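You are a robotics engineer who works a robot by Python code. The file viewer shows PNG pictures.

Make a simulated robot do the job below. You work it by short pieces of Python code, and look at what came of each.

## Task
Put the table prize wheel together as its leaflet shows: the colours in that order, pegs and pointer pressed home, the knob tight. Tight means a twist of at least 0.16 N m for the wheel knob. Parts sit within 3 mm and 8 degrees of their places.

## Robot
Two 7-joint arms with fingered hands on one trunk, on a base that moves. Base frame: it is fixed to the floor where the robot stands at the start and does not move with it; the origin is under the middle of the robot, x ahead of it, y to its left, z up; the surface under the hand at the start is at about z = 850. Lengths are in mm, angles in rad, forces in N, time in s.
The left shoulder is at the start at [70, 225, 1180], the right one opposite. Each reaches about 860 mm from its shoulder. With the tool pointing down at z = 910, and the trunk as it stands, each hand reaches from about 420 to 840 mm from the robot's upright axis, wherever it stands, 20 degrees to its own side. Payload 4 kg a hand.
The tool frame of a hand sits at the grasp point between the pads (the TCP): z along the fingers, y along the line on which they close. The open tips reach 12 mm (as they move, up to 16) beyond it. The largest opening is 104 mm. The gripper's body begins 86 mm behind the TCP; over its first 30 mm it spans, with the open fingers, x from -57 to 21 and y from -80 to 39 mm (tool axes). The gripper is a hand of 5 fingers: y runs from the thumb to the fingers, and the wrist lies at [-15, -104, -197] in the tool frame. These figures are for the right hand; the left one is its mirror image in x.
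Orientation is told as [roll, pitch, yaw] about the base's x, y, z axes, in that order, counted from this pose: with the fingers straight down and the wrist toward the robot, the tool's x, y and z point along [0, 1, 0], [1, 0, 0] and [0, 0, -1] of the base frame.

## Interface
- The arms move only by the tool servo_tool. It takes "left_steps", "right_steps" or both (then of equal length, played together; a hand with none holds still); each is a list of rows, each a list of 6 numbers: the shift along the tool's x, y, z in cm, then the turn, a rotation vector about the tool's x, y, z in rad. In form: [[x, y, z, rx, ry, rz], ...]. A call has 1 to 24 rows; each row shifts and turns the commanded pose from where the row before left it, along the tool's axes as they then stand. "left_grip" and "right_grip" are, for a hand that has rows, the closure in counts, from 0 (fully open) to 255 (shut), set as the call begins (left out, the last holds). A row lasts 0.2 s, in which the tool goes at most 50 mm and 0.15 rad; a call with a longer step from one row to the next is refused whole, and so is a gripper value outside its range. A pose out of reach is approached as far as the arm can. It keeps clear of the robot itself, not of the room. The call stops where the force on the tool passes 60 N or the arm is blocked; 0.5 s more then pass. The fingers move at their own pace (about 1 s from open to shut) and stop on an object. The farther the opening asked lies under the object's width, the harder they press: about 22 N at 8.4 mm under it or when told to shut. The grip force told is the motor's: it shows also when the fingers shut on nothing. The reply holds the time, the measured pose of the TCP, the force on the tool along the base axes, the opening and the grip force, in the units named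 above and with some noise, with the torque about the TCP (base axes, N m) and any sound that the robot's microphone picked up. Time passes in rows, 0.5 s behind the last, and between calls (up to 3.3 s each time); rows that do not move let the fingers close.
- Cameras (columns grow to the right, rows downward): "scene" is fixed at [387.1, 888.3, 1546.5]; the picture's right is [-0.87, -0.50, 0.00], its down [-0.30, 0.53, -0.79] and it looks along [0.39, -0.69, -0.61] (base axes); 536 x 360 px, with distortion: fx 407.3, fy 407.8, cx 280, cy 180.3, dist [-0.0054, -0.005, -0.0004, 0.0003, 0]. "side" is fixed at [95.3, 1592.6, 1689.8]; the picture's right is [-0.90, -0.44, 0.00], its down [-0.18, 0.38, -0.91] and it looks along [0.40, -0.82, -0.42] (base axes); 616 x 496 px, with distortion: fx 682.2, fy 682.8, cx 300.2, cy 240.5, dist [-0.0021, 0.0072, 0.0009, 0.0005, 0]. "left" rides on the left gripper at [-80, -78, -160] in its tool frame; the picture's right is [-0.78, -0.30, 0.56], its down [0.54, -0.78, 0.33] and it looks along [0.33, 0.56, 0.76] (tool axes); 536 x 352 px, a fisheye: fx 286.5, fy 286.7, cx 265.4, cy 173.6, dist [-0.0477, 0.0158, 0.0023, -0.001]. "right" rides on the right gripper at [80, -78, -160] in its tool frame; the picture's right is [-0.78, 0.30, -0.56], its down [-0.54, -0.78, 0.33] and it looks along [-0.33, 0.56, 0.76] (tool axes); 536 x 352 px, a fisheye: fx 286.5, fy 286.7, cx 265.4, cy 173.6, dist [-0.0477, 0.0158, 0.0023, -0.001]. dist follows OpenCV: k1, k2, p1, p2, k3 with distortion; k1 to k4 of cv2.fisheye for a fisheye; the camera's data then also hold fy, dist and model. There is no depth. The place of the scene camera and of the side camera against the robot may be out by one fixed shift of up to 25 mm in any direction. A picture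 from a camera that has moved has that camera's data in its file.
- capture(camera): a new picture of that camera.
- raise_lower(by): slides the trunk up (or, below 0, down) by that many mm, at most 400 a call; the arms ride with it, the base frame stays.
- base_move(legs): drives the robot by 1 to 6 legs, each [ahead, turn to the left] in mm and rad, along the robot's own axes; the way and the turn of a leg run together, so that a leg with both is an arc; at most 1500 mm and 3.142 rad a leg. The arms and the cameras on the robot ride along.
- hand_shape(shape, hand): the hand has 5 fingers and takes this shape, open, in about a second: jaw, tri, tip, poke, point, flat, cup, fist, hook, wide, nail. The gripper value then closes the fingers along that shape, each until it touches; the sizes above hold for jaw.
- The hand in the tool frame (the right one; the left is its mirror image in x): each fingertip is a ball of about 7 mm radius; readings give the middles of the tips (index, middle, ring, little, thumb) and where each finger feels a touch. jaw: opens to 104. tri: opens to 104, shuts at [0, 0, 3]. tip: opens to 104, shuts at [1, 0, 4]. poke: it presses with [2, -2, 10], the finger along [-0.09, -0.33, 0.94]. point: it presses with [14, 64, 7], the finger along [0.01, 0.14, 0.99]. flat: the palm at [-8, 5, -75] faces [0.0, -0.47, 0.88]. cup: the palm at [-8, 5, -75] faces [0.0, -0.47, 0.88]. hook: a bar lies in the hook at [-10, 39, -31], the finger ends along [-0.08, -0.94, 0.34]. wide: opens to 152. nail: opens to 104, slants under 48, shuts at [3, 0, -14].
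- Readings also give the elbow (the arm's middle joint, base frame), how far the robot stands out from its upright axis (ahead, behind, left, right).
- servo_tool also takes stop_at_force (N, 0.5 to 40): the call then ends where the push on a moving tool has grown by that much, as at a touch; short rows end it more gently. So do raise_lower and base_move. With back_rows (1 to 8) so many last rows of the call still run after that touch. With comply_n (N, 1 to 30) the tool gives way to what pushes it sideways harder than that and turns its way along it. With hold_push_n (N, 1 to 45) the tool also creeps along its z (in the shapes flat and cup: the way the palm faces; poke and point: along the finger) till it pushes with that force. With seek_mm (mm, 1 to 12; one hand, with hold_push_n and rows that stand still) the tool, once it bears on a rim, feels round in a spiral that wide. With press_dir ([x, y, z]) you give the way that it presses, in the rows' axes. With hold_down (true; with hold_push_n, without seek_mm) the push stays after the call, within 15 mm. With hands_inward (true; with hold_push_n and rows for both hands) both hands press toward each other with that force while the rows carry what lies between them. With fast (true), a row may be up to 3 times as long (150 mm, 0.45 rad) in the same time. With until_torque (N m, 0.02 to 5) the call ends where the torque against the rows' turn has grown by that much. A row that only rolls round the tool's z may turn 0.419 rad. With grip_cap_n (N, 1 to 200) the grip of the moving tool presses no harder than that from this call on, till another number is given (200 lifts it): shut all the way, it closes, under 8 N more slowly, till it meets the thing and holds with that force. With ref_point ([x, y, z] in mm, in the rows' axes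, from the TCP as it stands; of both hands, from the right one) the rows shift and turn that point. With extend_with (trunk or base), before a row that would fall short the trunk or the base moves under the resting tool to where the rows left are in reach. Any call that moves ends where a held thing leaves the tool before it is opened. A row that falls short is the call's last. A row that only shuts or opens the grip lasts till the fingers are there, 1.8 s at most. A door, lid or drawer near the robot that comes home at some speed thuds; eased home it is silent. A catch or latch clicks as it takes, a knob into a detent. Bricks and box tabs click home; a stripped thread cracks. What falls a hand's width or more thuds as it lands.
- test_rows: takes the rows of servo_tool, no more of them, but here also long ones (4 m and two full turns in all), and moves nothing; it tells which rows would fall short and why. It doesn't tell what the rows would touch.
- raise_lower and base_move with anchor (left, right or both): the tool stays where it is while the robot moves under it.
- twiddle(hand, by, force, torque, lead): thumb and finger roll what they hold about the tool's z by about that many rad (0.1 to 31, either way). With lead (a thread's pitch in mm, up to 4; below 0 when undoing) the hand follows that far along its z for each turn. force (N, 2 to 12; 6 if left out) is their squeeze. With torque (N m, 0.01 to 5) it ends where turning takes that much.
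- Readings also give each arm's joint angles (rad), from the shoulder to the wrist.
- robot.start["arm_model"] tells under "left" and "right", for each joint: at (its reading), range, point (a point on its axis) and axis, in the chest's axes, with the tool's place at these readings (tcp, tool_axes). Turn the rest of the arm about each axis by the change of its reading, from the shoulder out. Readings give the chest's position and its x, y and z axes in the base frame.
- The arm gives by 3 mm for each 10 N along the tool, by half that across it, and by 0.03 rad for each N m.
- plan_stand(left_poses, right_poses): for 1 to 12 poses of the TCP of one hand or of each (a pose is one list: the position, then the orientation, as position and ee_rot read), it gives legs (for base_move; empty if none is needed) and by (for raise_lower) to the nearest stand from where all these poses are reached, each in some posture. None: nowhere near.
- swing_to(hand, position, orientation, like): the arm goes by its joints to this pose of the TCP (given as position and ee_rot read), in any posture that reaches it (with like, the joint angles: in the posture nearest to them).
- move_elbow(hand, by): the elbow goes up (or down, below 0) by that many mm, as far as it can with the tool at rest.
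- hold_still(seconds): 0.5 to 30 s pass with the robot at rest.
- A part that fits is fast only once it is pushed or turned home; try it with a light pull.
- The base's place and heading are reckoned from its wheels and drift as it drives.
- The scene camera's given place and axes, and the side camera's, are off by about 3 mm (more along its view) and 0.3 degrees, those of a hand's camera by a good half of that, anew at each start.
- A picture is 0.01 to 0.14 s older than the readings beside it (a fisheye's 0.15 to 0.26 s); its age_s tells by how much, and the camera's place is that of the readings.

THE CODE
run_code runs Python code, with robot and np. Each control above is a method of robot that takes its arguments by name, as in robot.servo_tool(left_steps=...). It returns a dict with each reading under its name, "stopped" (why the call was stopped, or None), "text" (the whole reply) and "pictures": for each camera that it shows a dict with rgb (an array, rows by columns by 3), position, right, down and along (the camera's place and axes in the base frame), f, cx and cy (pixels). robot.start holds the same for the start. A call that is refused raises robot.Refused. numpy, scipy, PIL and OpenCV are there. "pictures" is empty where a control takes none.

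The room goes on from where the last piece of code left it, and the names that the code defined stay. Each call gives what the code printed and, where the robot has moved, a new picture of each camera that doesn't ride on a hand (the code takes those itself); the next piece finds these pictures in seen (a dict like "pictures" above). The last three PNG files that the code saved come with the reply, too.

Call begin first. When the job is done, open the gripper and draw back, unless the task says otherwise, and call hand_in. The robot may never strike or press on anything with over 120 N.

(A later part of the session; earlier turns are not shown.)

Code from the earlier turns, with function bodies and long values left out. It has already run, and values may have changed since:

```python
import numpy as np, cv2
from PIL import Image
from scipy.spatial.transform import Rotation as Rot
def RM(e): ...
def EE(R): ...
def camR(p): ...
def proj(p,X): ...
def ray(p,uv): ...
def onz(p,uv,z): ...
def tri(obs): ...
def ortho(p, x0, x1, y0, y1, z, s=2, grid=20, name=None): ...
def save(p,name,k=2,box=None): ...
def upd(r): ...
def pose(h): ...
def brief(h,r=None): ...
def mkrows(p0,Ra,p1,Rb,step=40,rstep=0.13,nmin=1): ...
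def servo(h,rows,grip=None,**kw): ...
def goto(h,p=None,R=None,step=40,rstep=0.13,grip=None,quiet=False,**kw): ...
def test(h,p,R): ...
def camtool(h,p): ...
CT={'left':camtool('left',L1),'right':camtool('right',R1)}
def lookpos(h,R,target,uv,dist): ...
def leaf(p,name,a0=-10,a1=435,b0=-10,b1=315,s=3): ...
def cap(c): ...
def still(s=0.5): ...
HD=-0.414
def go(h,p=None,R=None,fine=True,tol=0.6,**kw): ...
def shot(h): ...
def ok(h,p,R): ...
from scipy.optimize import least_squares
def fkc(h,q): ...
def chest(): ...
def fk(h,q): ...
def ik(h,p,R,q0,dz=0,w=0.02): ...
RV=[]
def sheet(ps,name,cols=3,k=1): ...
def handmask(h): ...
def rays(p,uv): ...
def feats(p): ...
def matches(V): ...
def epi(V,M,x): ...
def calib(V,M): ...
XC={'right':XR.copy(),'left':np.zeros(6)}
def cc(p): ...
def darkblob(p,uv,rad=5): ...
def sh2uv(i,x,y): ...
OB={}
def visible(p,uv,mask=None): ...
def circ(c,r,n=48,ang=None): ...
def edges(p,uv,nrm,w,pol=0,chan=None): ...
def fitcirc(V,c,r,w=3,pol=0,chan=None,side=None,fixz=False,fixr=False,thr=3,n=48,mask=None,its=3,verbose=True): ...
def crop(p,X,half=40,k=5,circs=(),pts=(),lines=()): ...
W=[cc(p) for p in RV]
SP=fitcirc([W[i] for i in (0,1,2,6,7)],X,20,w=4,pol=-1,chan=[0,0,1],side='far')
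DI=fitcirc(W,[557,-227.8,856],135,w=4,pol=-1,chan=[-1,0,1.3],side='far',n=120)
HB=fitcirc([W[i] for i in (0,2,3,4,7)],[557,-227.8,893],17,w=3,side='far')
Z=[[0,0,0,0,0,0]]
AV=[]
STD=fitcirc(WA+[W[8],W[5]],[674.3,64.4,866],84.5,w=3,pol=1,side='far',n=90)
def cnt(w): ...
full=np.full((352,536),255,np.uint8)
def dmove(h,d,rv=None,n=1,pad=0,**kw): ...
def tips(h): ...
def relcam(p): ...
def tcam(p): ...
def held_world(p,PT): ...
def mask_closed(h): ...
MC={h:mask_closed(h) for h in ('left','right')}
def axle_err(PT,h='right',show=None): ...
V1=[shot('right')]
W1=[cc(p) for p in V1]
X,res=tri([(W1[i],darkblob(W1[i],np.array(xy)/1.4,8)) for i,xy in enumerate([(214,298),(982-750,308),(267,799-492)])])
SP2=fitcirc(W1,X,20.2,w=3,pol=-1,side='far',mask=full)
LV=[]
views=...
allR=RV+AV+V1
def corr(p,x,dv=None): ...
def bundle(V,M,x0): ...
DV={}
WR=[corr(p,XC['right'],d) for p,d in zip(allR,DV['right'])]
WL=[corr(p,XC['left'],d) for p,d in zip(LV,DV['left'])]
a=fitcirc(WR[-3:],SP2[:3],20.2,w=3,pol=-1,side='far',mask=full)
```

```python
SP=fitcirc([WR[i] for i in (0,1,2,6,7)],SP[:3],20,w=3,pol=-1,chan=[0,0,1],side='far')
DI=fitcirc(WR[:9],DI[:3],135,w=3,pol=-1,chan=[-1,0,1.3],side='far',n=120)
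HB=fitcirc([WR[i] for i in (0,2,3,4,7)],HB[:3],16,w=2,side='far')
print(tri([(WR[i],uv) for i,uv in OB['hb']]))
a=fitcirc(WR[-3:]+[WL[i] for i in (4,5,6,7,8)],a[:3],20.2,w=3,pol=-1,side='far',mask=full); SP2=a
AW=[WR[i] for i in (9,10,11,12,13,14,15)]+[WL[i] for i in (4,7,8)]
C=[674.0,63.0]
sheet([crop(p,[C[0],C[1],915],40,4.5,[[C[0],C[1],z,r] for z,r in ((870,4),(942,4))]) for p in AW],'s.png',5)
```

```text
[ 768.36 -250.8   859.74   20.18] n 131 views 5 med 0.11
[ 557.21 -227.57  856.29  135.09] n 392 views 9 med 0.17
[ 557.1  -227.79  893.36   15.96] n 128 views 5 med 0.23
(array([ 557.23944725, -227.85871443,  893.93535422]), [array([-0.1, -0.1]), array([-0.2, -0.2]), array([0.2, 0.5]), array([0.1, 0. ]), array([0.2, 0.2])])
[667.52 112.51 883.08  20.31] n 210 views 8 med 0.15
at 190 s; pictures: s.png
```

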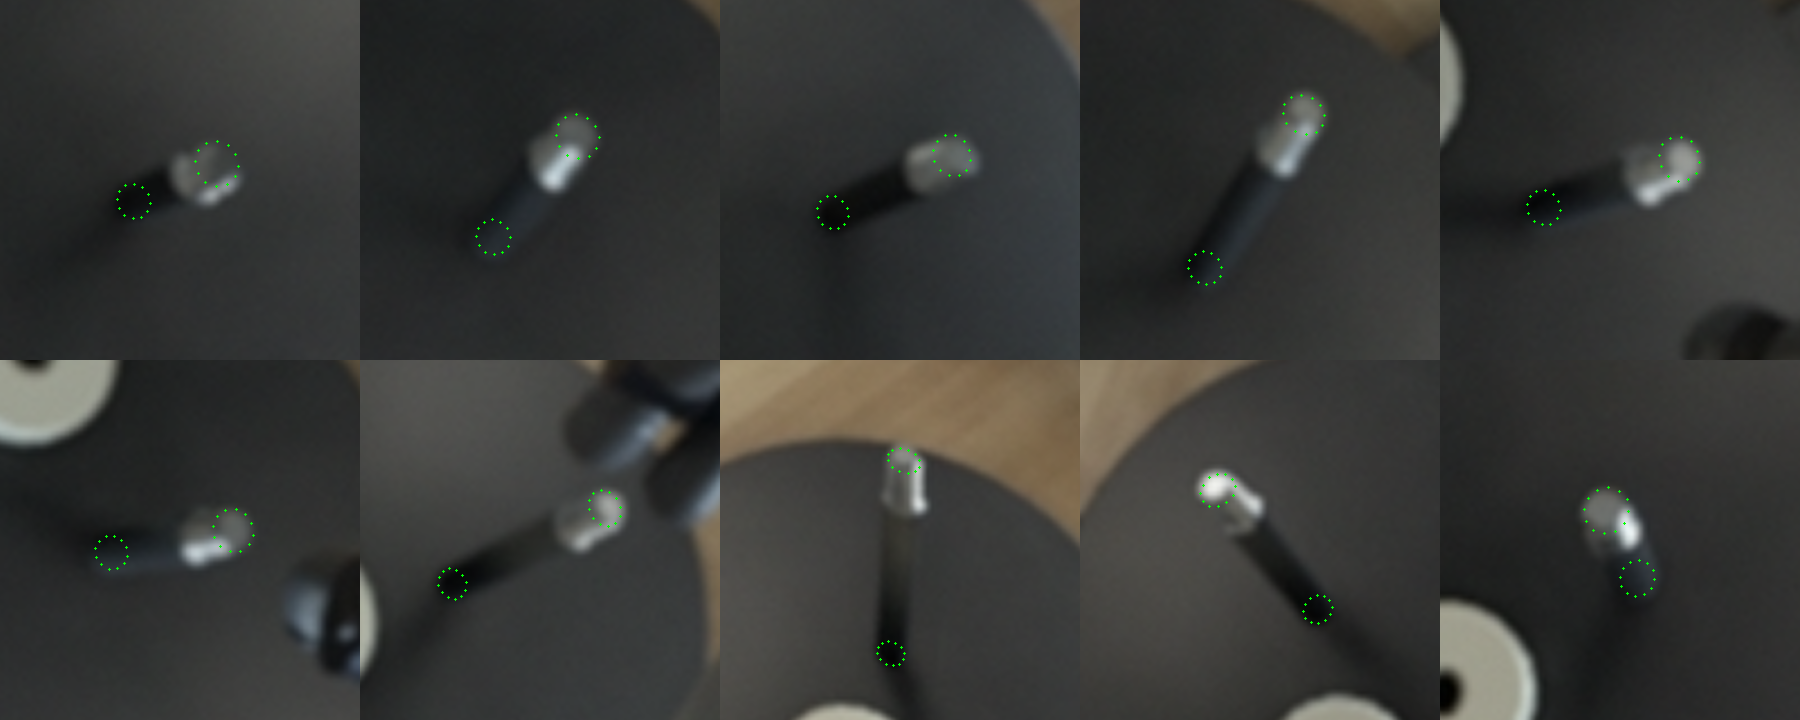

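```python
AX=np.array([674.4,62.8])
STD=fitcirc(WR+WL[4:],[674.3,62.8,868.5],84,w=3,pol=1,side='far',n=120,mask=MC['right']&MC['left'])
def gop(h,p,R=None,**kw):
    # open-loop move from the mean of two readings, then settle
    r=goto(h,p,R,quiet=True,**kw)
    if r['stopped']: return r
    return still()
gop('left',[SP2[0],SP2[1],990],[0,0,0.13],grip=cnt(56))
gop('left',[SP2[0],SP2[1],915],[0,0,0.13],step=20,stop_at_force=5); brief('left')
def relpos(h,c,r,**kw):
    q=shot(h); w=cc(q); s=fitcirc([w],c[:3],r,fixz=True,mask=full,verbose=False,**kw); t=held_world(q,[0,0,0]); return s,t,q
s,t,q=relpos('left',SP2,20.3,w=4,pol=-1,side='far'); print(s,t)
dmove('left',[s[0]-t[0],s[1]-t[1],-20],n=4,stop_at_force=4); still()
s,t,q=relpos('left',SP2,20.3,w=4,pol=-1,side='far'); print(s,t)
dmove('left',[s[0]-t[0],s[1]-t[1],0],pad=1)
r=dmove('left',[0,0,-16],n=12,stop_at_force=3); brief('left'); tips('left')
q=shot('left'); Image.fromarray(crop(cc(q),SP2[:3],110,4,[SP2])).save('a.png')
```

```text
[673.98  63.3  868.44  83.74] n 485 views 16 med 0.33
left t 195.6 p [667.7, 110.5, 913.4] e [-0.002, -0.001, 0.128] F [0.2, -0.5, -0.4] T [0.01, 0.0, 0.0] w 55.4 g 0.1 stop None
[667.0585295  112.15465645 883.07602151  20.1410528 ] [667.82788751 110.0917617  913.2116297 ]
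[666.8789278  112.51657911 883.07602151  20.11366189] [667.8019231  112.92604352 893.16832264]
left t 200.6 p [666.9, 111.8, 884.5] e [-0.002, -0.001, 0.128] F [-1.0, 1.0, 0.3] T [0.05, 0.01, -0.01] w 55.6 g 0.0 stop stopped in row 10 (left hand): the force on the tool changed by as much as was asked; the commanded pose now lies on the row's line, as far along as the tool got
tips [[-8.7, 35.0, 4.7], [9.4, 34.7, 4.4]] [-0.1, -35.5, 2.7] touch [None, [13.4, 33.6, 11.4], None, None, None]
at 201 s; pictures: scene, side, a.png
```

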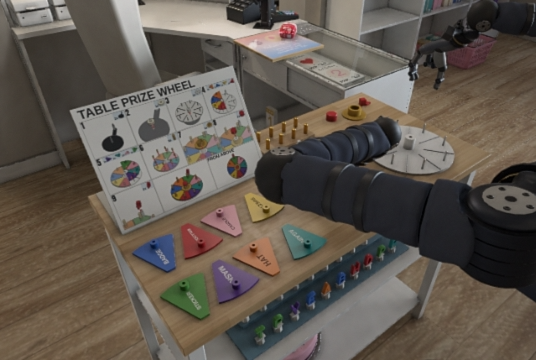

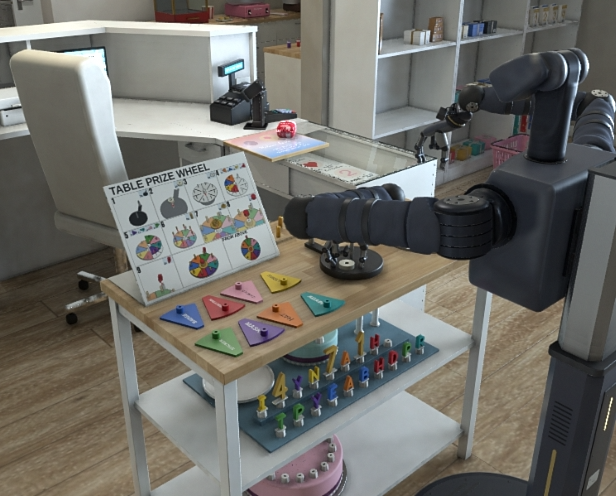

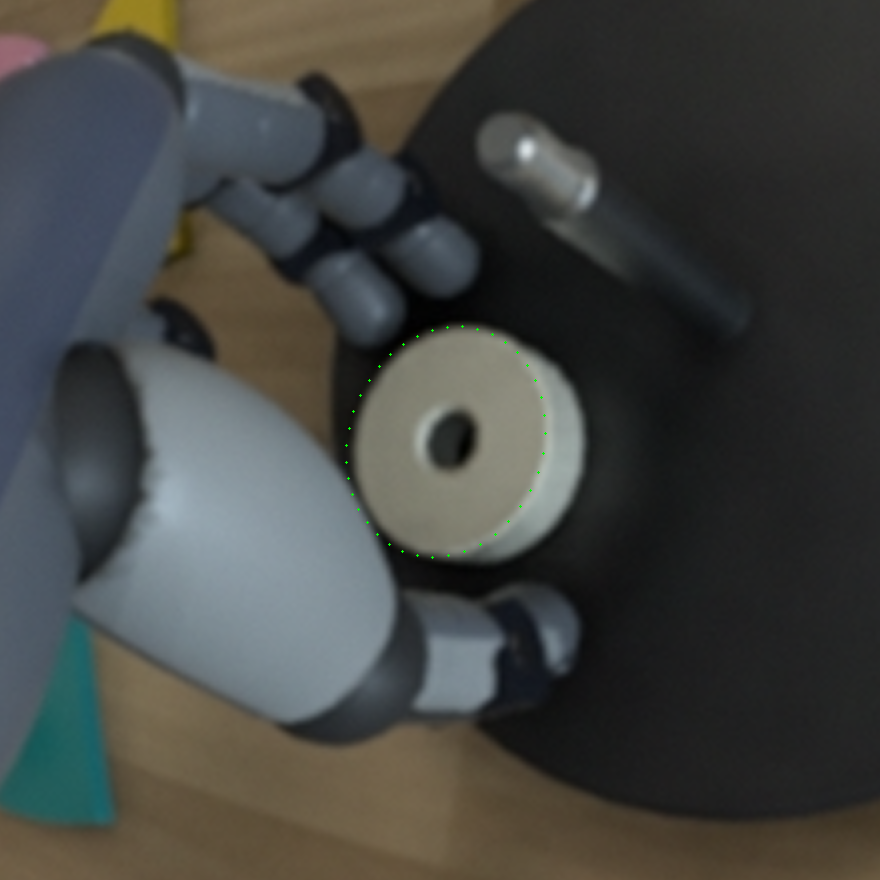

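```python
ims=[]
for w_ in [44,40,36.5,33]:
    r=servo('left',Z*2,cnt(w_)); r=still(); brief('left'); tips('left')
    q=shot('left'); u=tcam(q); ims.append(crop(u,[0,0,0],60,3.5)); fitcirc([u],[0,0,-1.8],20.2,w=4,pol=-1,side='far',fixz=True,mask=full)
sheet(ims,'a.png',4)
```

```text
left t 202.3 p [667.1, 111.6, 884.6] e [-0.002, -0.001, 0.128] F [-0.5, 0.2, 1.3] T [0.04, -0.03, 0.02] w 46.2 g 0.0 stop None
tips [[-9.4, 29.8, 3.8], [8.4, 29.7, 4.0]] [0.4, -31.4, 2.8] touch [None, [12.5, 28.1, 11.6], None, None, None]
[ 1.22  6.61 -1.8  19.68] n 16 views 1 med 0.23
left t 203.9 p [667.0, 111.5, 884.3] e [-0.002, -0.001, 0.128] F [-0.2, -0.1, 1.0] T [0.0, 0.01, 0.0] w 38.3 g 0.1 stop None
tips [[-8.3, 24.3, 4.4], [8.1, 24.8, 3.6]] [0.1, -24.8, 3.1] touch [None, [7.5, 19.2, 3.2], None, None, [-1.7, -23.5, 8.2]]
[-1.03  6.48 -1.8  20.72] n 14 views 1 med 0.34
left t 205.6 p [667.2, 111.6, 884.6] e [-0.002, -0.001, 0.128] F [-0.2, 0.1, 1.5] T [0.0, -0.01, -0.04] w 36.7 g 0.0 stop None
tips [[-8.3, 24.3, 4.4], [7.9, 25.6, 4.0]] [0.3, -25.6, 4.1] touch [None, [12.2, 24.1, 11.8], None, None, None]
[ 3.58  8.55 -1.8  15.38] n 14 views 1 med 0.19
left t 207.0 p [667.3, 111.5, 884.7] e [-0.002, -0.001, 0.128] F [0.3, -0.1, 1.0] T [-0.01, 0.04, -0.02] w 34.2 g 2.4 stop None
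tips [[-9.1, 23.3, 3.8], [7.6, 24.0, 4.0]] [0.0, -25.0, 3.1] touch [None, [10.2, 20.3, 7.5], None, None, [-2.3, -25.0, 8.2]]
[ 5.42  9.98 -1.8  12.85] n 13 views 1 med 0.09
at 207 s; pictures: scene, side, a.png
```

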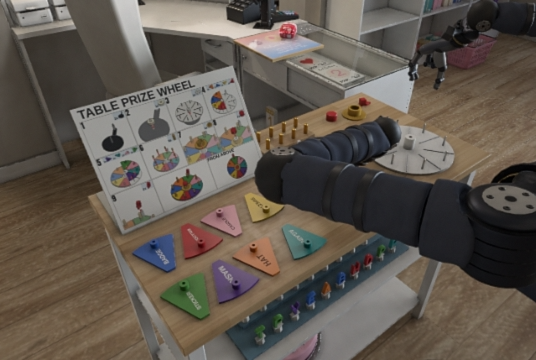

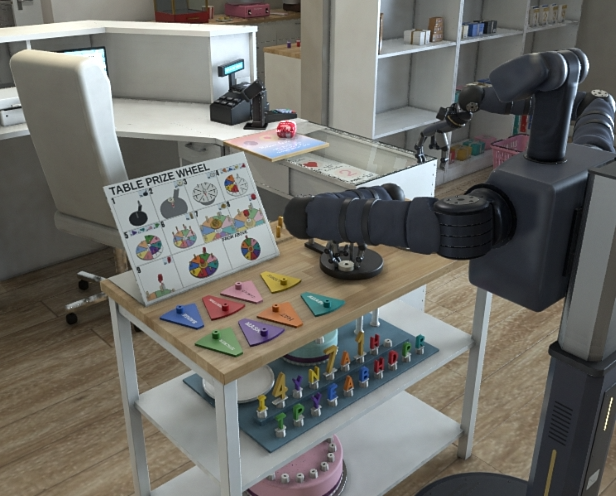

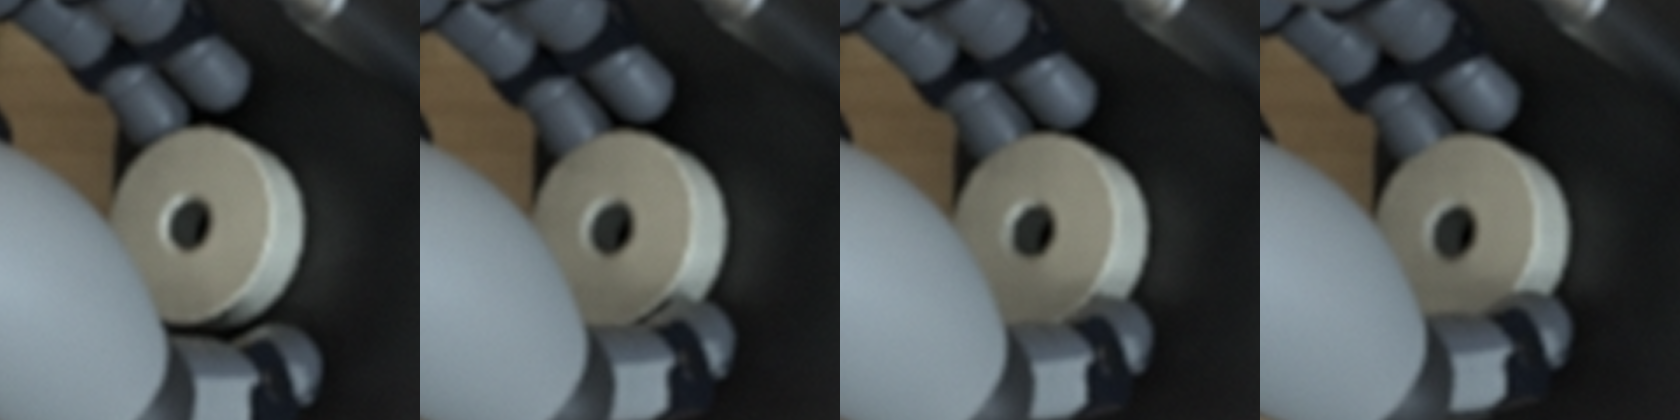

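```python
q=shot('left'); w=cc(q); u=tcam(q)
print(pose('left')[0], held_world(q,[0,0,0]))
uv=darkblob(w,proj(u,[0,5,-1.8]),9); print(uv,onz(w,uv,883),onz(u,uv,-1.6))
t,R=pose('left')
Image.fromarray(crop(w,SP2[:3],110,4,[SP2,STD,[AX[0],AX[1],873,4.5],[AX[0],AX[1],942,4]],[t+R@x for x in q['tips']]+[t])).save('a.png')
```

```text
[667.3 111.5 884.7] [668.05845029 111.77404833 884.85634521]
[264.49725843 233.45211842] [665.47343385 117.277596   883.        ] [-1.97401626  5.66475729 -1.6       ]
at 207 s; pictures: a.png
```

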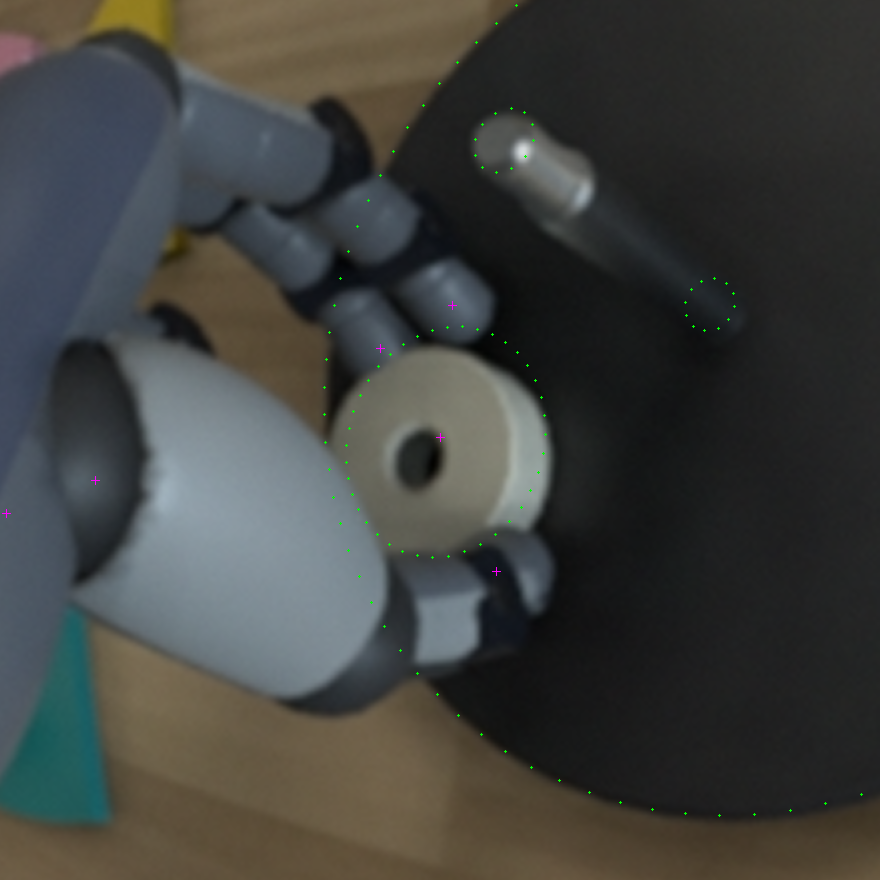

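```python
def sp_T(h,z,c0=(0,0)):
    q=shot(h); u=tcam(q)
    uv=darkblob(u,proj(u,[c0[0],c0[1],z]),11); uv=darkblob(u,uv,9); c=onz(u,uv,z)
    s=fitcirc([u],c,20.2,w=3,fixz=True,fixr=True,mask=full,verbose=False); 
    return c,s,u
servo('left',Z*2,cnt(54),grip_cap_n=5); dmove('left',[0,0,1.2],pad=1); still(2)
c,s,u=sp_T('left',-2.7,(-2,5.7)); print(c,s)
def tmove(h,d,n=1,pad=1,**kw):
    return servo(h,[[d[1]/10/n,d[0]/10/n,-d[2]/10/n,0,0,0]]*n+Z*pad,**kw)
tmove('left',[s[0],s[1],0]); still(); brief('left')
c,s,u=sp_T('left',-2.7); print(c,s); ims=[crop(u,[0,0,0],60,3.5,[s])]
for w_ in [48,44,40]:
    r=servo('left',Z*2,cnt(w_)); r=still(); brief('left'); tips('left')
    c,s,u=sp_T('left',-2.7,s[:2]); print(c,s); ims.append(crop(u,[0,0,0],60,3.5,[s]))
sheet(ims,'a.png',4)
```

```text
[-1.80637497  5.99632773 -2.7       ] [-1.08725027  6.47915263 -2.7        20.2       ]
left t 212.8 p [663.1, 116.9, 886.0] e [-0.003, -0.001, 0.13] F [-0.9, -0.4, -0.2] T [0.03, -0.01, 0.01] w 53.4 g 0.1 stop None
[ 0.93656601  0.25345032 -2.7       ] [ 1.41247187  0.86124278 -2.7        20.2       ]
left t 214.1 p [663.1, 116.7, 886.0] e [-0.003, -0.001, 0.13] F [-0.2, -0.4, 0.0] T [0.0, -0.01, 0.04] w 46.9 g 0.1 stop None
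tips [[-8.8, 30.8, 4.4], [9.2, 31.3, 3.8]] [-0.1, -32.3, 2.9] touch None
[ 0.93530484  0.27268835 -2.7       ] [ 1.39670163  0.84785093 -2.7        20.2       ]
left t 215.3 p [663.1, 116.7, 886.0] e [-0.003, -0.001, 0.13] F [0.4, 0.3, 0.5] T [0.02, -0.05, 0.02] w 44.3 g 0.2 stop None
tips [[-9.8, 29.7, 3.4], [8.4, 28.7, 3.8]] [0.1, -29.7, 3.1] touch None
[ 0.82188157  0.26250689 -2.7       ] [ 1.29105612  0.80855599 -2.7        20.2       ]
left t 216.7 p [663.1, 116.7, 886.0] e [-0.003, -0.001, 0.13] F [0.3, 0.9, -0.2] T [0.01, 0.01, -0.01] w 40.5 g 0.1 stop None
tips [[-8.3, 26.8, 4.0], [8.4, 27.5, 3.3]] [0.7, -28.3, 2.6] touch None
[ 0.88837495  0.26605062 -2.7       ] [ 1.27580914  0.87237056 -2.7        20.2       ]
at 217 s; pictures: scene, side, a.png
```

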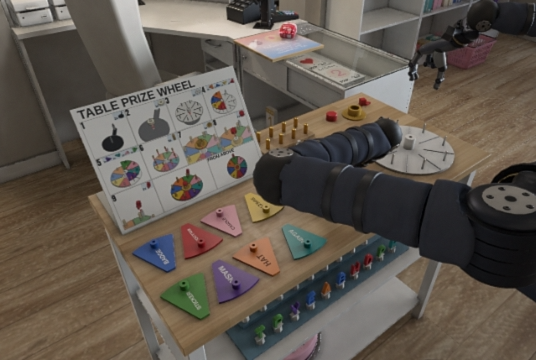

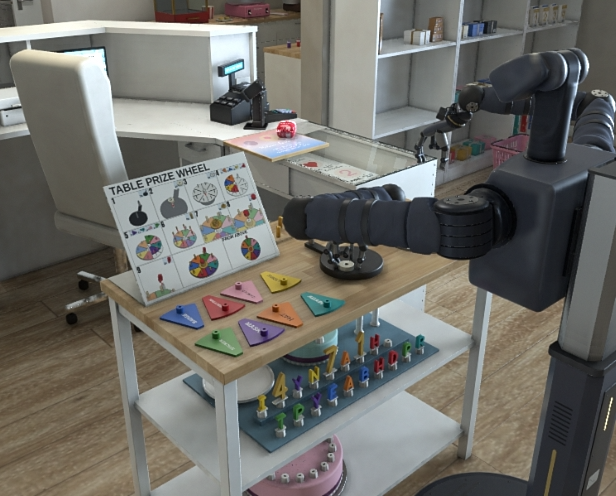

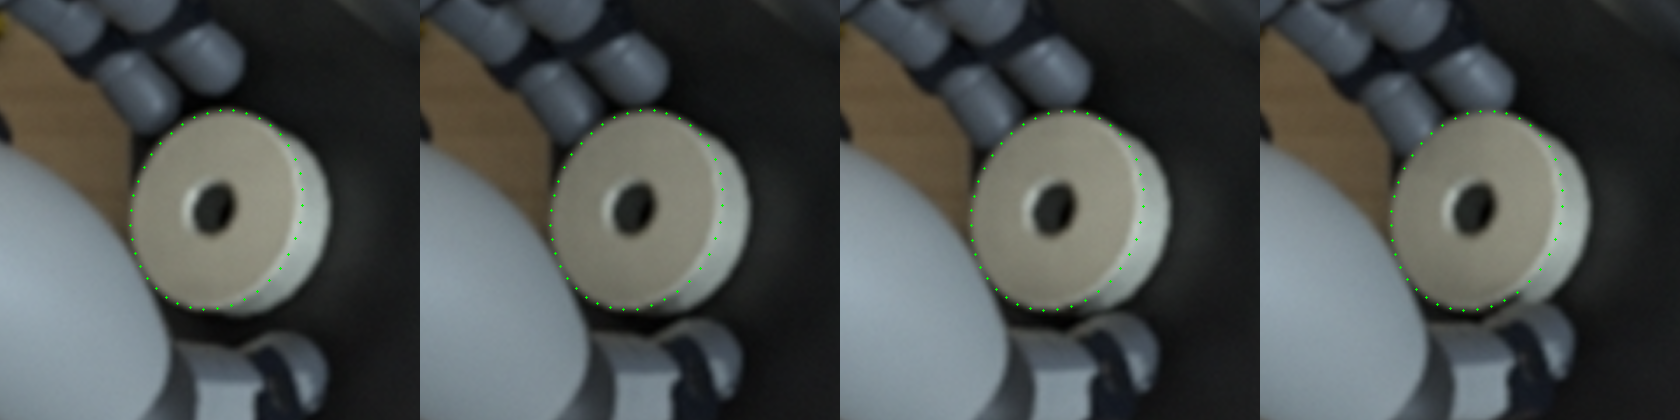

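```python
tmove('left',[0.8,0,-0.6]); still()
ims=[]
for w_,cp in [(36,5),(31,5),(27,7.5)]:
    r=servo('left',Z*3,cnt(w_),grip_cap_n=cp); r=still(); brief('left'); tips('left')
    c,s,u=sp_T('left',-2.2,s[:2]); print(c,s); ims.append(crop(u,[0,0,0],60,4,[s]))
sheet(ims,'a.png',3)
```

```text
left t 219.1 p [664.6, 118.5, 885.9] e [-0.003, -0.001, 0.13] F [0.1, -0.4, -1.0] T [-0.02, 0.01, 0.0] w 36.2 g 0.1 stop None
tips [[-8.4, 25.0, 4.1], [9.6, 25.1, 3.9]] [-0.8, -25.5, 3.1] touch None
[-0.99787352  1.79481845 -2.2       ] [-0.41668732  2.05265492 -2.2        20.2       ]
left t 220.7 p [664.6, 118.5, 885.9] e [-0.003, -0.001, 0.13] F [0.1, -0.3, 0.3] T [0.01, -0.01, -0.02] w 32.8 g 4.7 stop None
tips [[-7.8, 21.8, 3.0], [8.2, 23.3, 4.1]] [0.1, -23.5, 3.0] touch [[-4.4, 16.8, 2.4], [7.7, 19.1, 3.7], None, None, [1.6, -16.7, 3.3]]
[-0.7255171   3.41049345 -2.2       ] [-0.38598578  3.95460819 -2.2        20.2       ]
left t 222.1 p [664.6, 118.5, 886.0] e [-0.003, -0.001, 0.13] F [-1.3, -0.7, 0.2] T [-0.05, 0.02, -0.03] w 31.2 g 7.4 stop None
tips [[-8.1, 19.9, 3.2], [8.2, 23.3, 4.1]] [0.3, -21.8, 3.7] touch [[-4.8, 15.3, 3.0], [7.8, 18.5, 4.3], None, None, [1.1, -17.2, 3.0]]
[-0.48458119  5.54761443 -2.2       ] [-0.51172332  6.08863891 -2.2        20.2       ]
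at 222 s; pictures: scene, side, a.png
```

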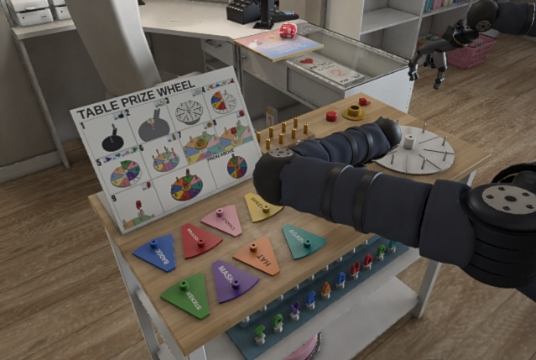

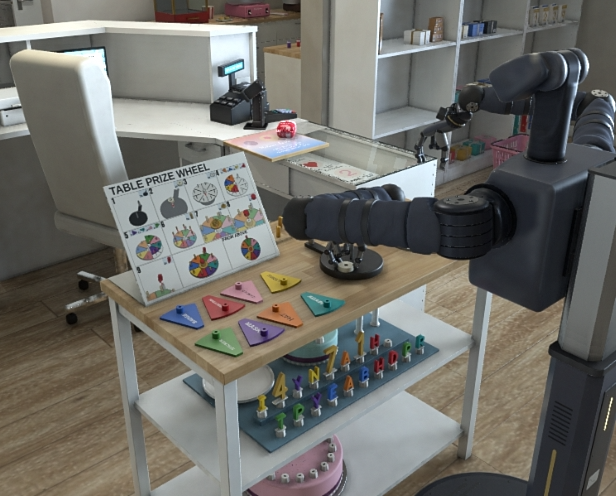

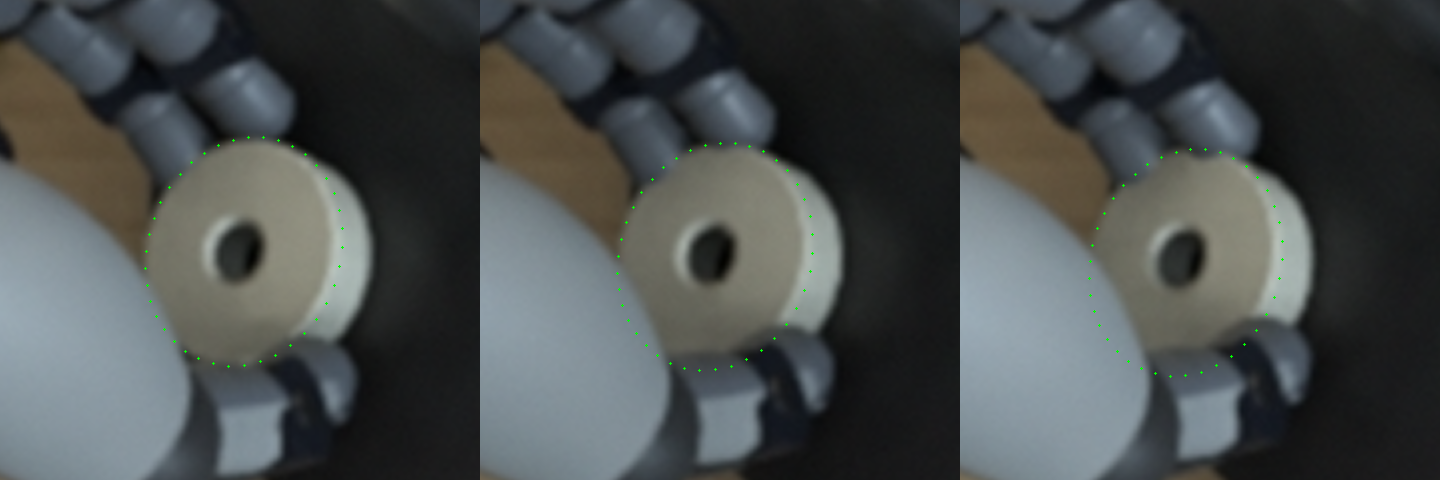

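```python
servo('left',Z*3,cnt(46),grip_cap_n=5); still()
for k in range(4):
    c,s,u=sp_T('left',-2.4,(0,5) if k==0 else (0,0)); print(c,s)
    if abs(s[0])<0.9 and abs(s[1]+0.3)<0.6: break
    tmove('left',[s[0],s[1]+0.3,0]); still()
brief('left')
ims=[]
for w_,cp in [(40,4.5),(36,4.5),(31.5,4.5)]:
    r=servo('left',Z*3,cnt(w_),grip_cap_n=cp); r=still(); brief('left'); tips('left')
    c,s,u=sp_T('left',-2.2,s[:2]); print(c,s); ims.append(crop(u,[0,0,0],60,3.5,[s]))
dmove('left',[0,0,6],n=3,pad=1); still(1.5); brief('left'); tips('left')
c,s,u=sp_T('left',-2.2,s[:2]); print(c,s); ims.append(crop(u,[0,0,0],60,3.5,[s]))
sheet(ims,'a.png',4)
```

```text
[-0.66093195  6.56901583 -2.4       ] [-0.03511164  6.88261428 -2.4        20.2       ]
[-1.42532023 -1.13661232 -2.4       ] [-0.84220195 -0.8010435  -2.4        20.2       ]
left t 225.6 p [665.1, 126.3, 885.3] e [-0.003, -0.001, 0.13] F [0.4, 0.3, 0.7] T [0.01, 0.0, 0.0] w 45.0 g 0.1 stop None
left t 227.1 p [665.1, 126.3, 885.2] e [-0.003, -0.001, 0.13] F [0.7, 0.4, 0.0] T [-0.01, -0.01, 0.01] w 39.4 g 0.0 stop None
tips [[-8.0, 27.1, 3.7], [8.9, 27.7, 4.2]] [-0.6, -27.8, 2.9] touch None
[ 0.43406783  1.20096376 -2.2       ] [ 0.95328175  1.66536257 -2.2        20.2       ]
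left t 228.5 p [665.1, 126.3, 885.2] e [-0.003, -0.001, 0.13] F [-0.2, -0.3, 0.6] T [-0.03, 0.0, 0.0] w 37.6 g 0.2 stop None
tips [[-7.9, 25.3, 3.4], [9.0, 25.5, 3.7]] [-0.5, -25.9, 3.0] touch None
[-1.0048312   1.08341882 -2.2       ] [-0.46248226  1.56396082 -2.2        20.2       ]
left t 230.1 p [665.1, 126.3, 885.2] e [-0.003, -0.001, 0.13] F [0.2, 0.2, 0.3] T [0.0, 0.0, -0.03] w 32.9 g 3.4 stop None
tips [[-9.4, 22.5, 3.6], [8.8, 24.6, 3.6]] [0.0, -23.8, 3.0] touch [[-4.6, 16.9, 4.0], [8.0, 17.8, 3.8], None, None, [1.2, -18.0, 3.0]]
[-0.64859156  2.33117896 -2.2       ] [-0.48592389  2.79742593 -2.2        20.2       ]
left t 232.6 p [665.6, 126.2, 889.9] e [-0.003, -0.001, 0.13] F [0.3, 0.2, 0.5] T [-0.04, -0.01, -0.01] w 33.4 g 4.4 stop None
tips [[-9.6, 21.4, 2.5], [8.8, 24.6, 3.6]] [0.1, -24.5, 3.2] touch [[-5.1, 16.5, 2.8], [8.1, 19.0, 4.1], None, None, [0.8, -18.8, 2.9]]
[-0.668398    2.45106353 -2.2       ] [-0.55388332  2.53364516 -2.2        20.2       ]
at 233 s; pictures: scene, side, a.png
```

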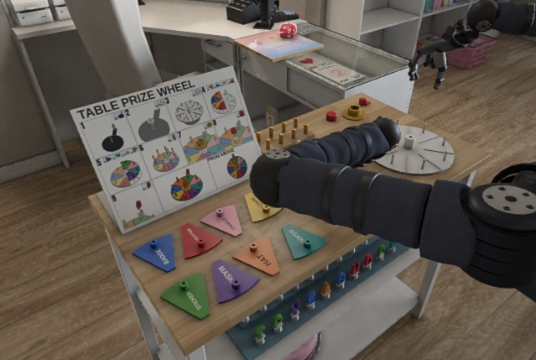

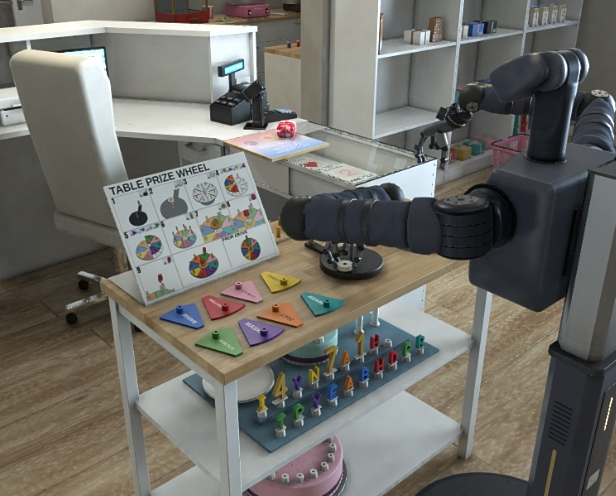

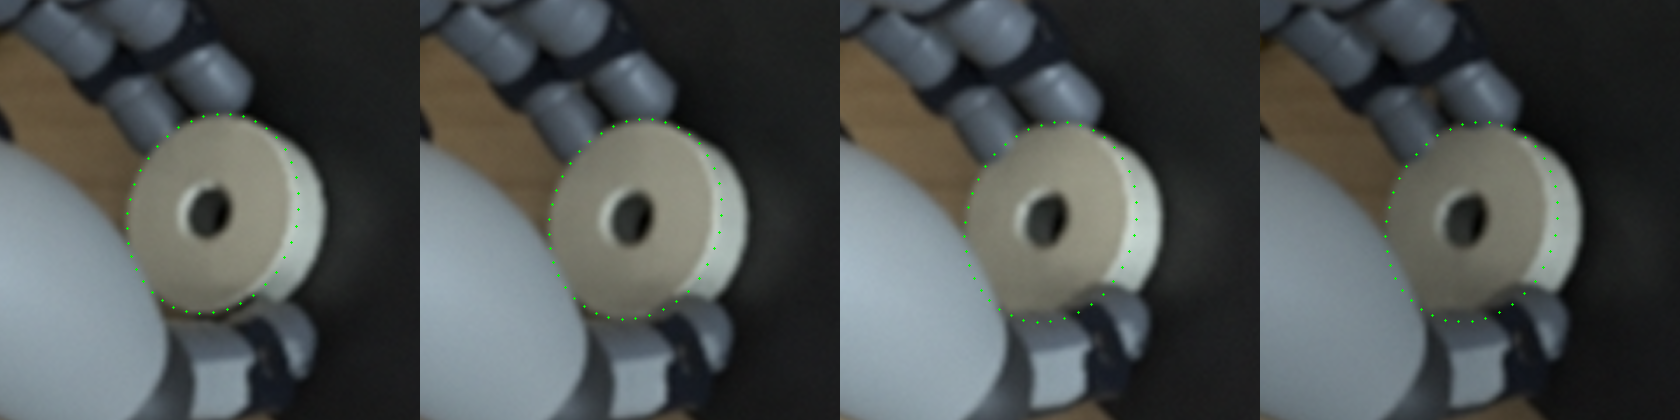

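```python
dmove('left',[0,0,72],n=9,pad=1); still(); brief('left')
p,_=pose('left')
dmove('left',[AX[0]-p[0],AX[1]+28-p[1],0],n=5,pad=1); still(); brief('left')
c,s,u=sp_T('left',-2.2,s[:2]); print(c,s); PT=(c+s[:3])/2
q=shot('left'); w=cc(q)
s1=fitcirc([w],STD[:3],STD[3],w=4,pol=1,side='far',fixz=True,fixr=True,n=120,mask=MC['left'])
Image.fromarray(crop(w,[AX[0],AX[1],930],70,6,[[AX[0],AX[1],873,4.5],[AX[0],AX[1],942,4],[AX[0],AX[1],927,4.5],s1])).save('a.png')
```

```text
left t 235.6 p [665.9, 126.5, 963.5] e [-0.003, -0.001, 0.13] F [0.4, -1.0, -0.1] T [-0.02, 0.02, 0.0] w 30.7 g 0.8 stop None
left t 237.8 p [672.7, 88.6, 962.8] e [-0.003, -0.001, 0.13] F [-0.1, 0.0, 0.0] T [-0.03, 0.0, 0.0] w 30.8 g 0.8 stop None
[-1.95144415  2.60541153 -2.2       ] [-2.17061608  2.83042089 -2.2        20.2       ]
[673.01  61.38 868.44  83.74] n 53 views 1 med 0.33
at 238 s; pictures: scene, side, a.png
```

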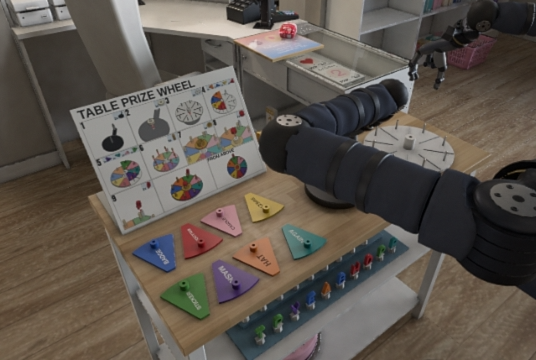

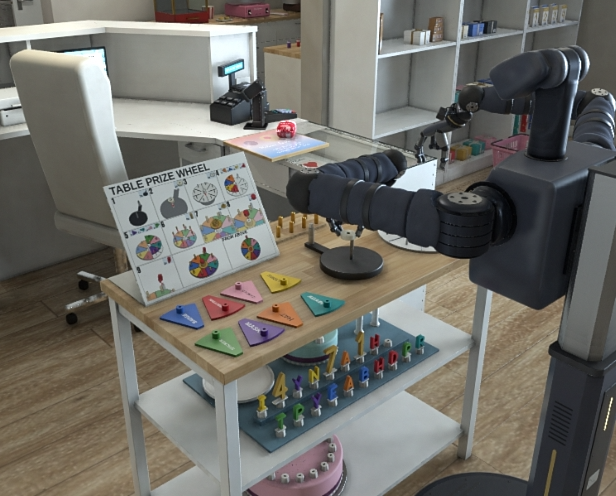

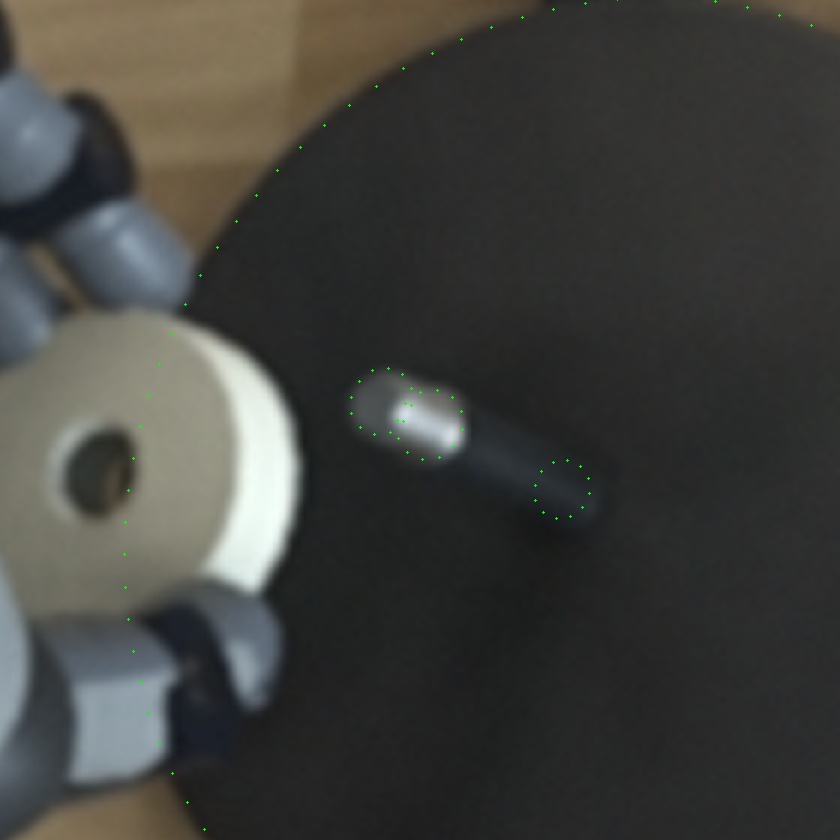

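```python
OFF=AX-s1[:2]
def ax_err2(PT):
    q=shot('left'); w=cc(q)
    s=fitcirc([w],STD[:3],STD[3],w=4,pol=1,side='far',fixz=True,fixr=True,n=120,mask=MC['left'],verbose=False)
    hw=held_world(q,PT); d=s[:2]+OFF-hw[:2]; print('axle',(s[:2]+OFF).round(2),'held',hw.round(2),'d',d.round(2)); return d,q
hw=held_world(q,PT); d=AX-hw[:2]
dmove('left',[d[0],d[1],-3],n=4,pad=1); still()
for i in range(3):
    c,s,u=sp_T('left',-2.2,s[:2]); PT=(c+s[:3])/2; print(PT)
    d,q=ax_err2(PT)
    if np.hypot(*d)<0.6: break
    dmove('left',[d[0],d[1],0],pad=1); still()
brief('left'); tips('left')
Image.fromarray(crop(u,[0,0,0],60,7,[s,[PT[0],PT[1],-12.2,20.2]])).save('a.png')
```

```text
[-2.16935861  3.03962425 -2.2       ]
axle [674.25  62.77] held [673.8   64.21 957.59] d [ 0.45 -1.45]
[-1.68183464  3.42886494 -2.2       ]
axle [674.5   63.22] held [675.73  63.73 957.44] d [-1.23 -0.51]
[-1.73672935  3.08114052 -2.2       ]
axle [674.41  62.71] held [674.37  61.84 957.51] d [0.04 0.87]
left t 244.0 p [675.1, 60.9, 960.7] e [-0.003, -0.001, 0.13] F [0.4, -0.6, 0.7] T [0.0, -0.02, -0.01] w 31.1 g 3.6 stop None
tips [[-9.4, 22.9, 4.2], [9.5, 23.9, 4.5]] [0.6, -23.9, 2.9] touch [None, [8.3, 18.1, 4.1], None, None, [1.1, -18.5, 3.8]]
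at 244 s; pictures: scene, side, a.png
```

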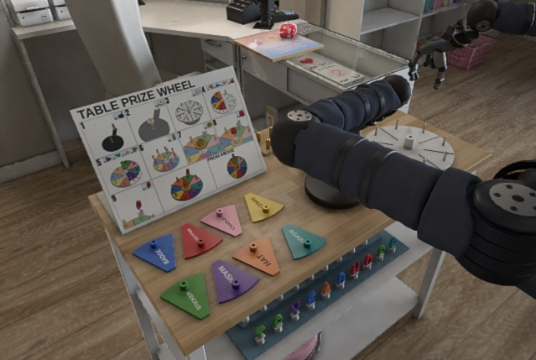

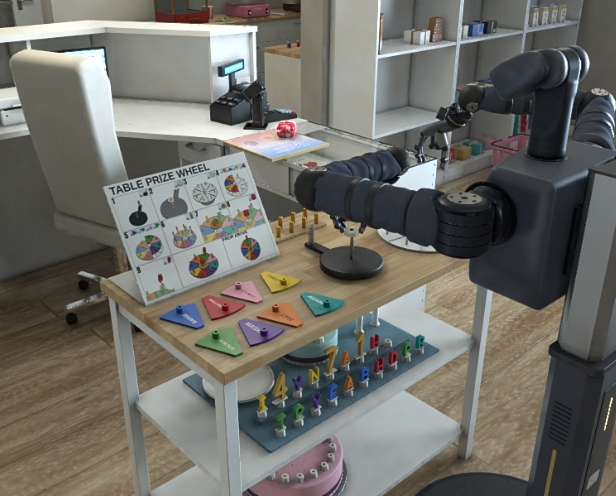

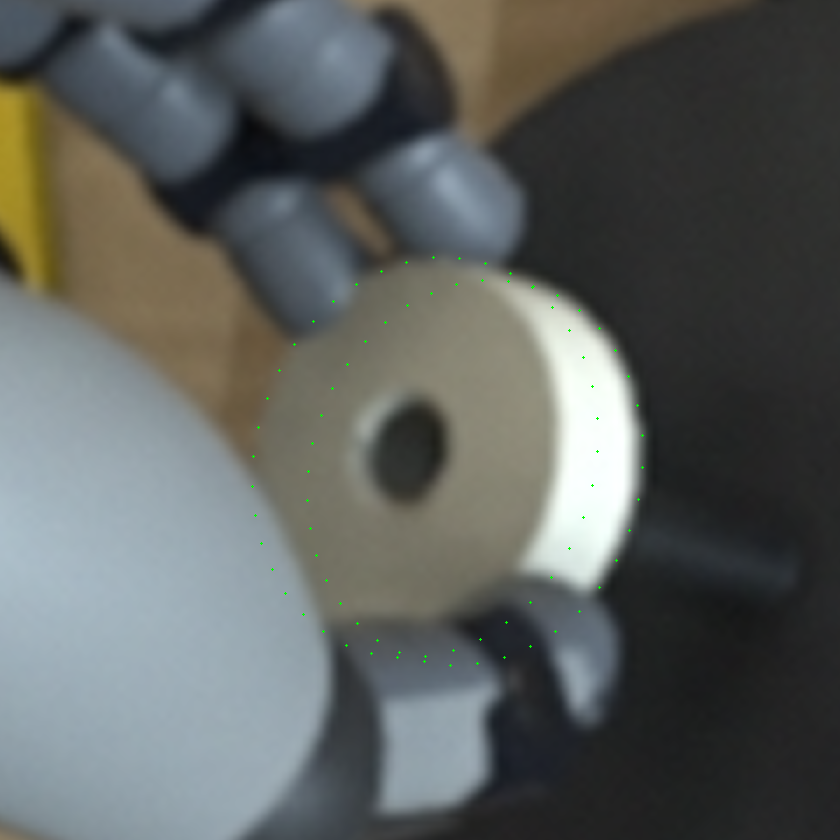

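```python
ims=[]
for dz,dy in [(-5,0.5),(-4,0),(-4,0),(-4,0)]:
    r=dmove('left',[0,dy,dz],n=3,pad=1); still(); brief('left')
    c,s,u=sp_T('left',-2.2,s[:2]); print(c,s); ims.append(crop(u,[0,0,0],50,4,[[PT[0],PT[1],-2.2,20.2]]))
    if np.hypot(*(s[:2]-PT[:2]))>2.0: break
sheet(ims,'a.png',4)
```

```text
left t 245.5 p [674.6, 61.9, 953.7] e [-0.003, -0.001, 0.13] F [-0.1, -0.1, -0.8] T [0.01, 0.01, -0.03] w 31.7 g 0.1 stop None
[ 0.10380812  6.93128184 -2.2       ] [-0.07657737  5.63874166 -2.2        20.2       ]
at 246 s; pictures: scene, side, a.png
```

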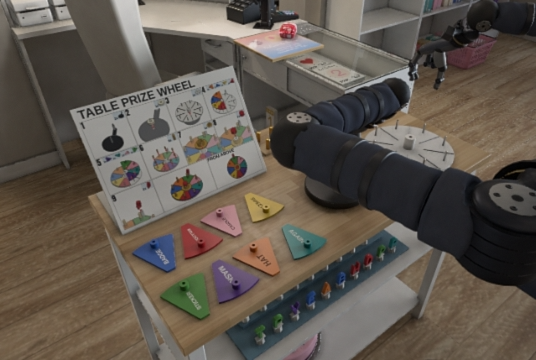

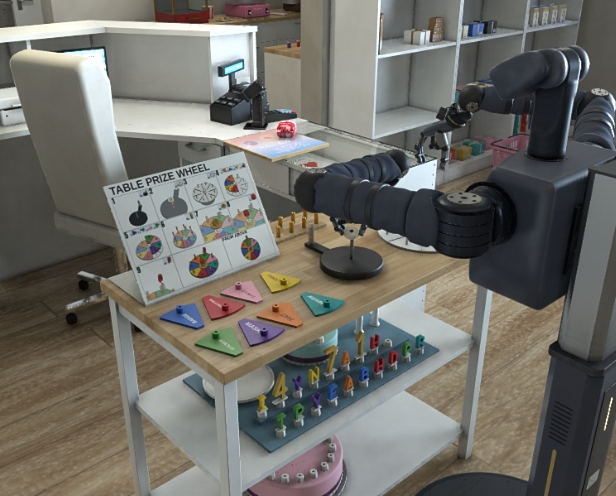

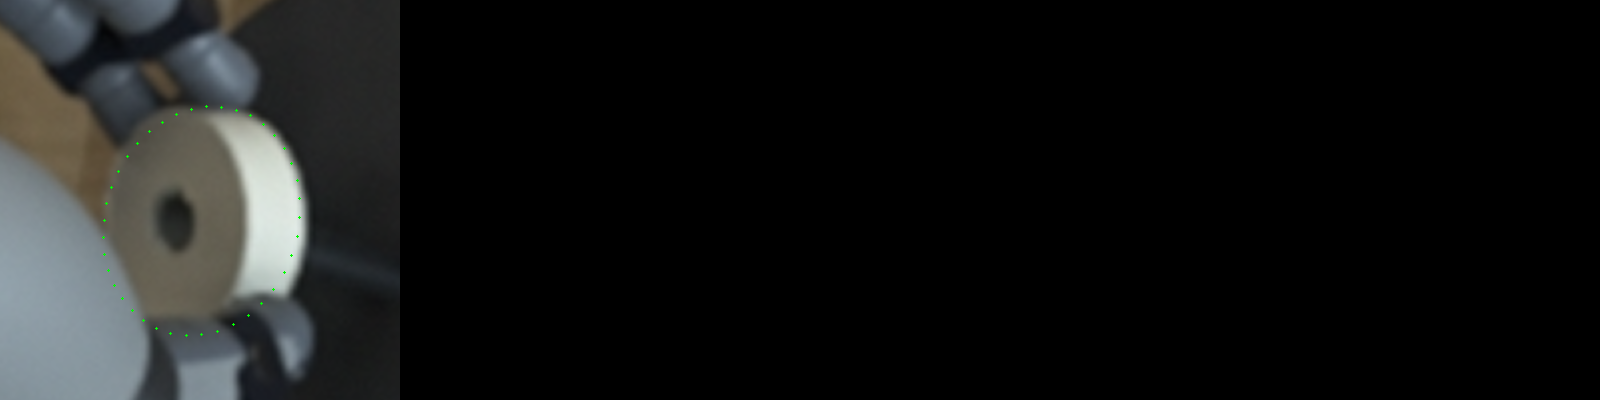

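```python
tips('left')
q=shot('left'); u=tcam(q); w=cc(q)
sd=cap('side'); sc=cap('scene')
def rawcrop(p,uv,half,k):
    M=np.array([[1/k,0,uv[0]-half],[0,1/k,uv[1]-half]])
    return cv2.warpAffine(np.ascontiguousarray(p['rgb']),M,(int(2*half*k),int(2*half*k)),flags=cv2.INTER_CUBIC|cv2.WARP_INVERSE_MAP)
sheet([crop(w,held_world(q,[0,0,0]),50,8,[[AX[0],AX[1],942,4]]),rawcrop(sd,(350,235),25,16)],'a.png',2)
```

```text
tips [[-9.4, 22.9, 4.2], [8.6, 23.4, 4.3]] [0.3, -24.8, 3.4] touch [None, [7.9, 18.1, 4.6], None, None, [1.0, -19.2, 3.4]]
at 246 s; pictures: a.png
```

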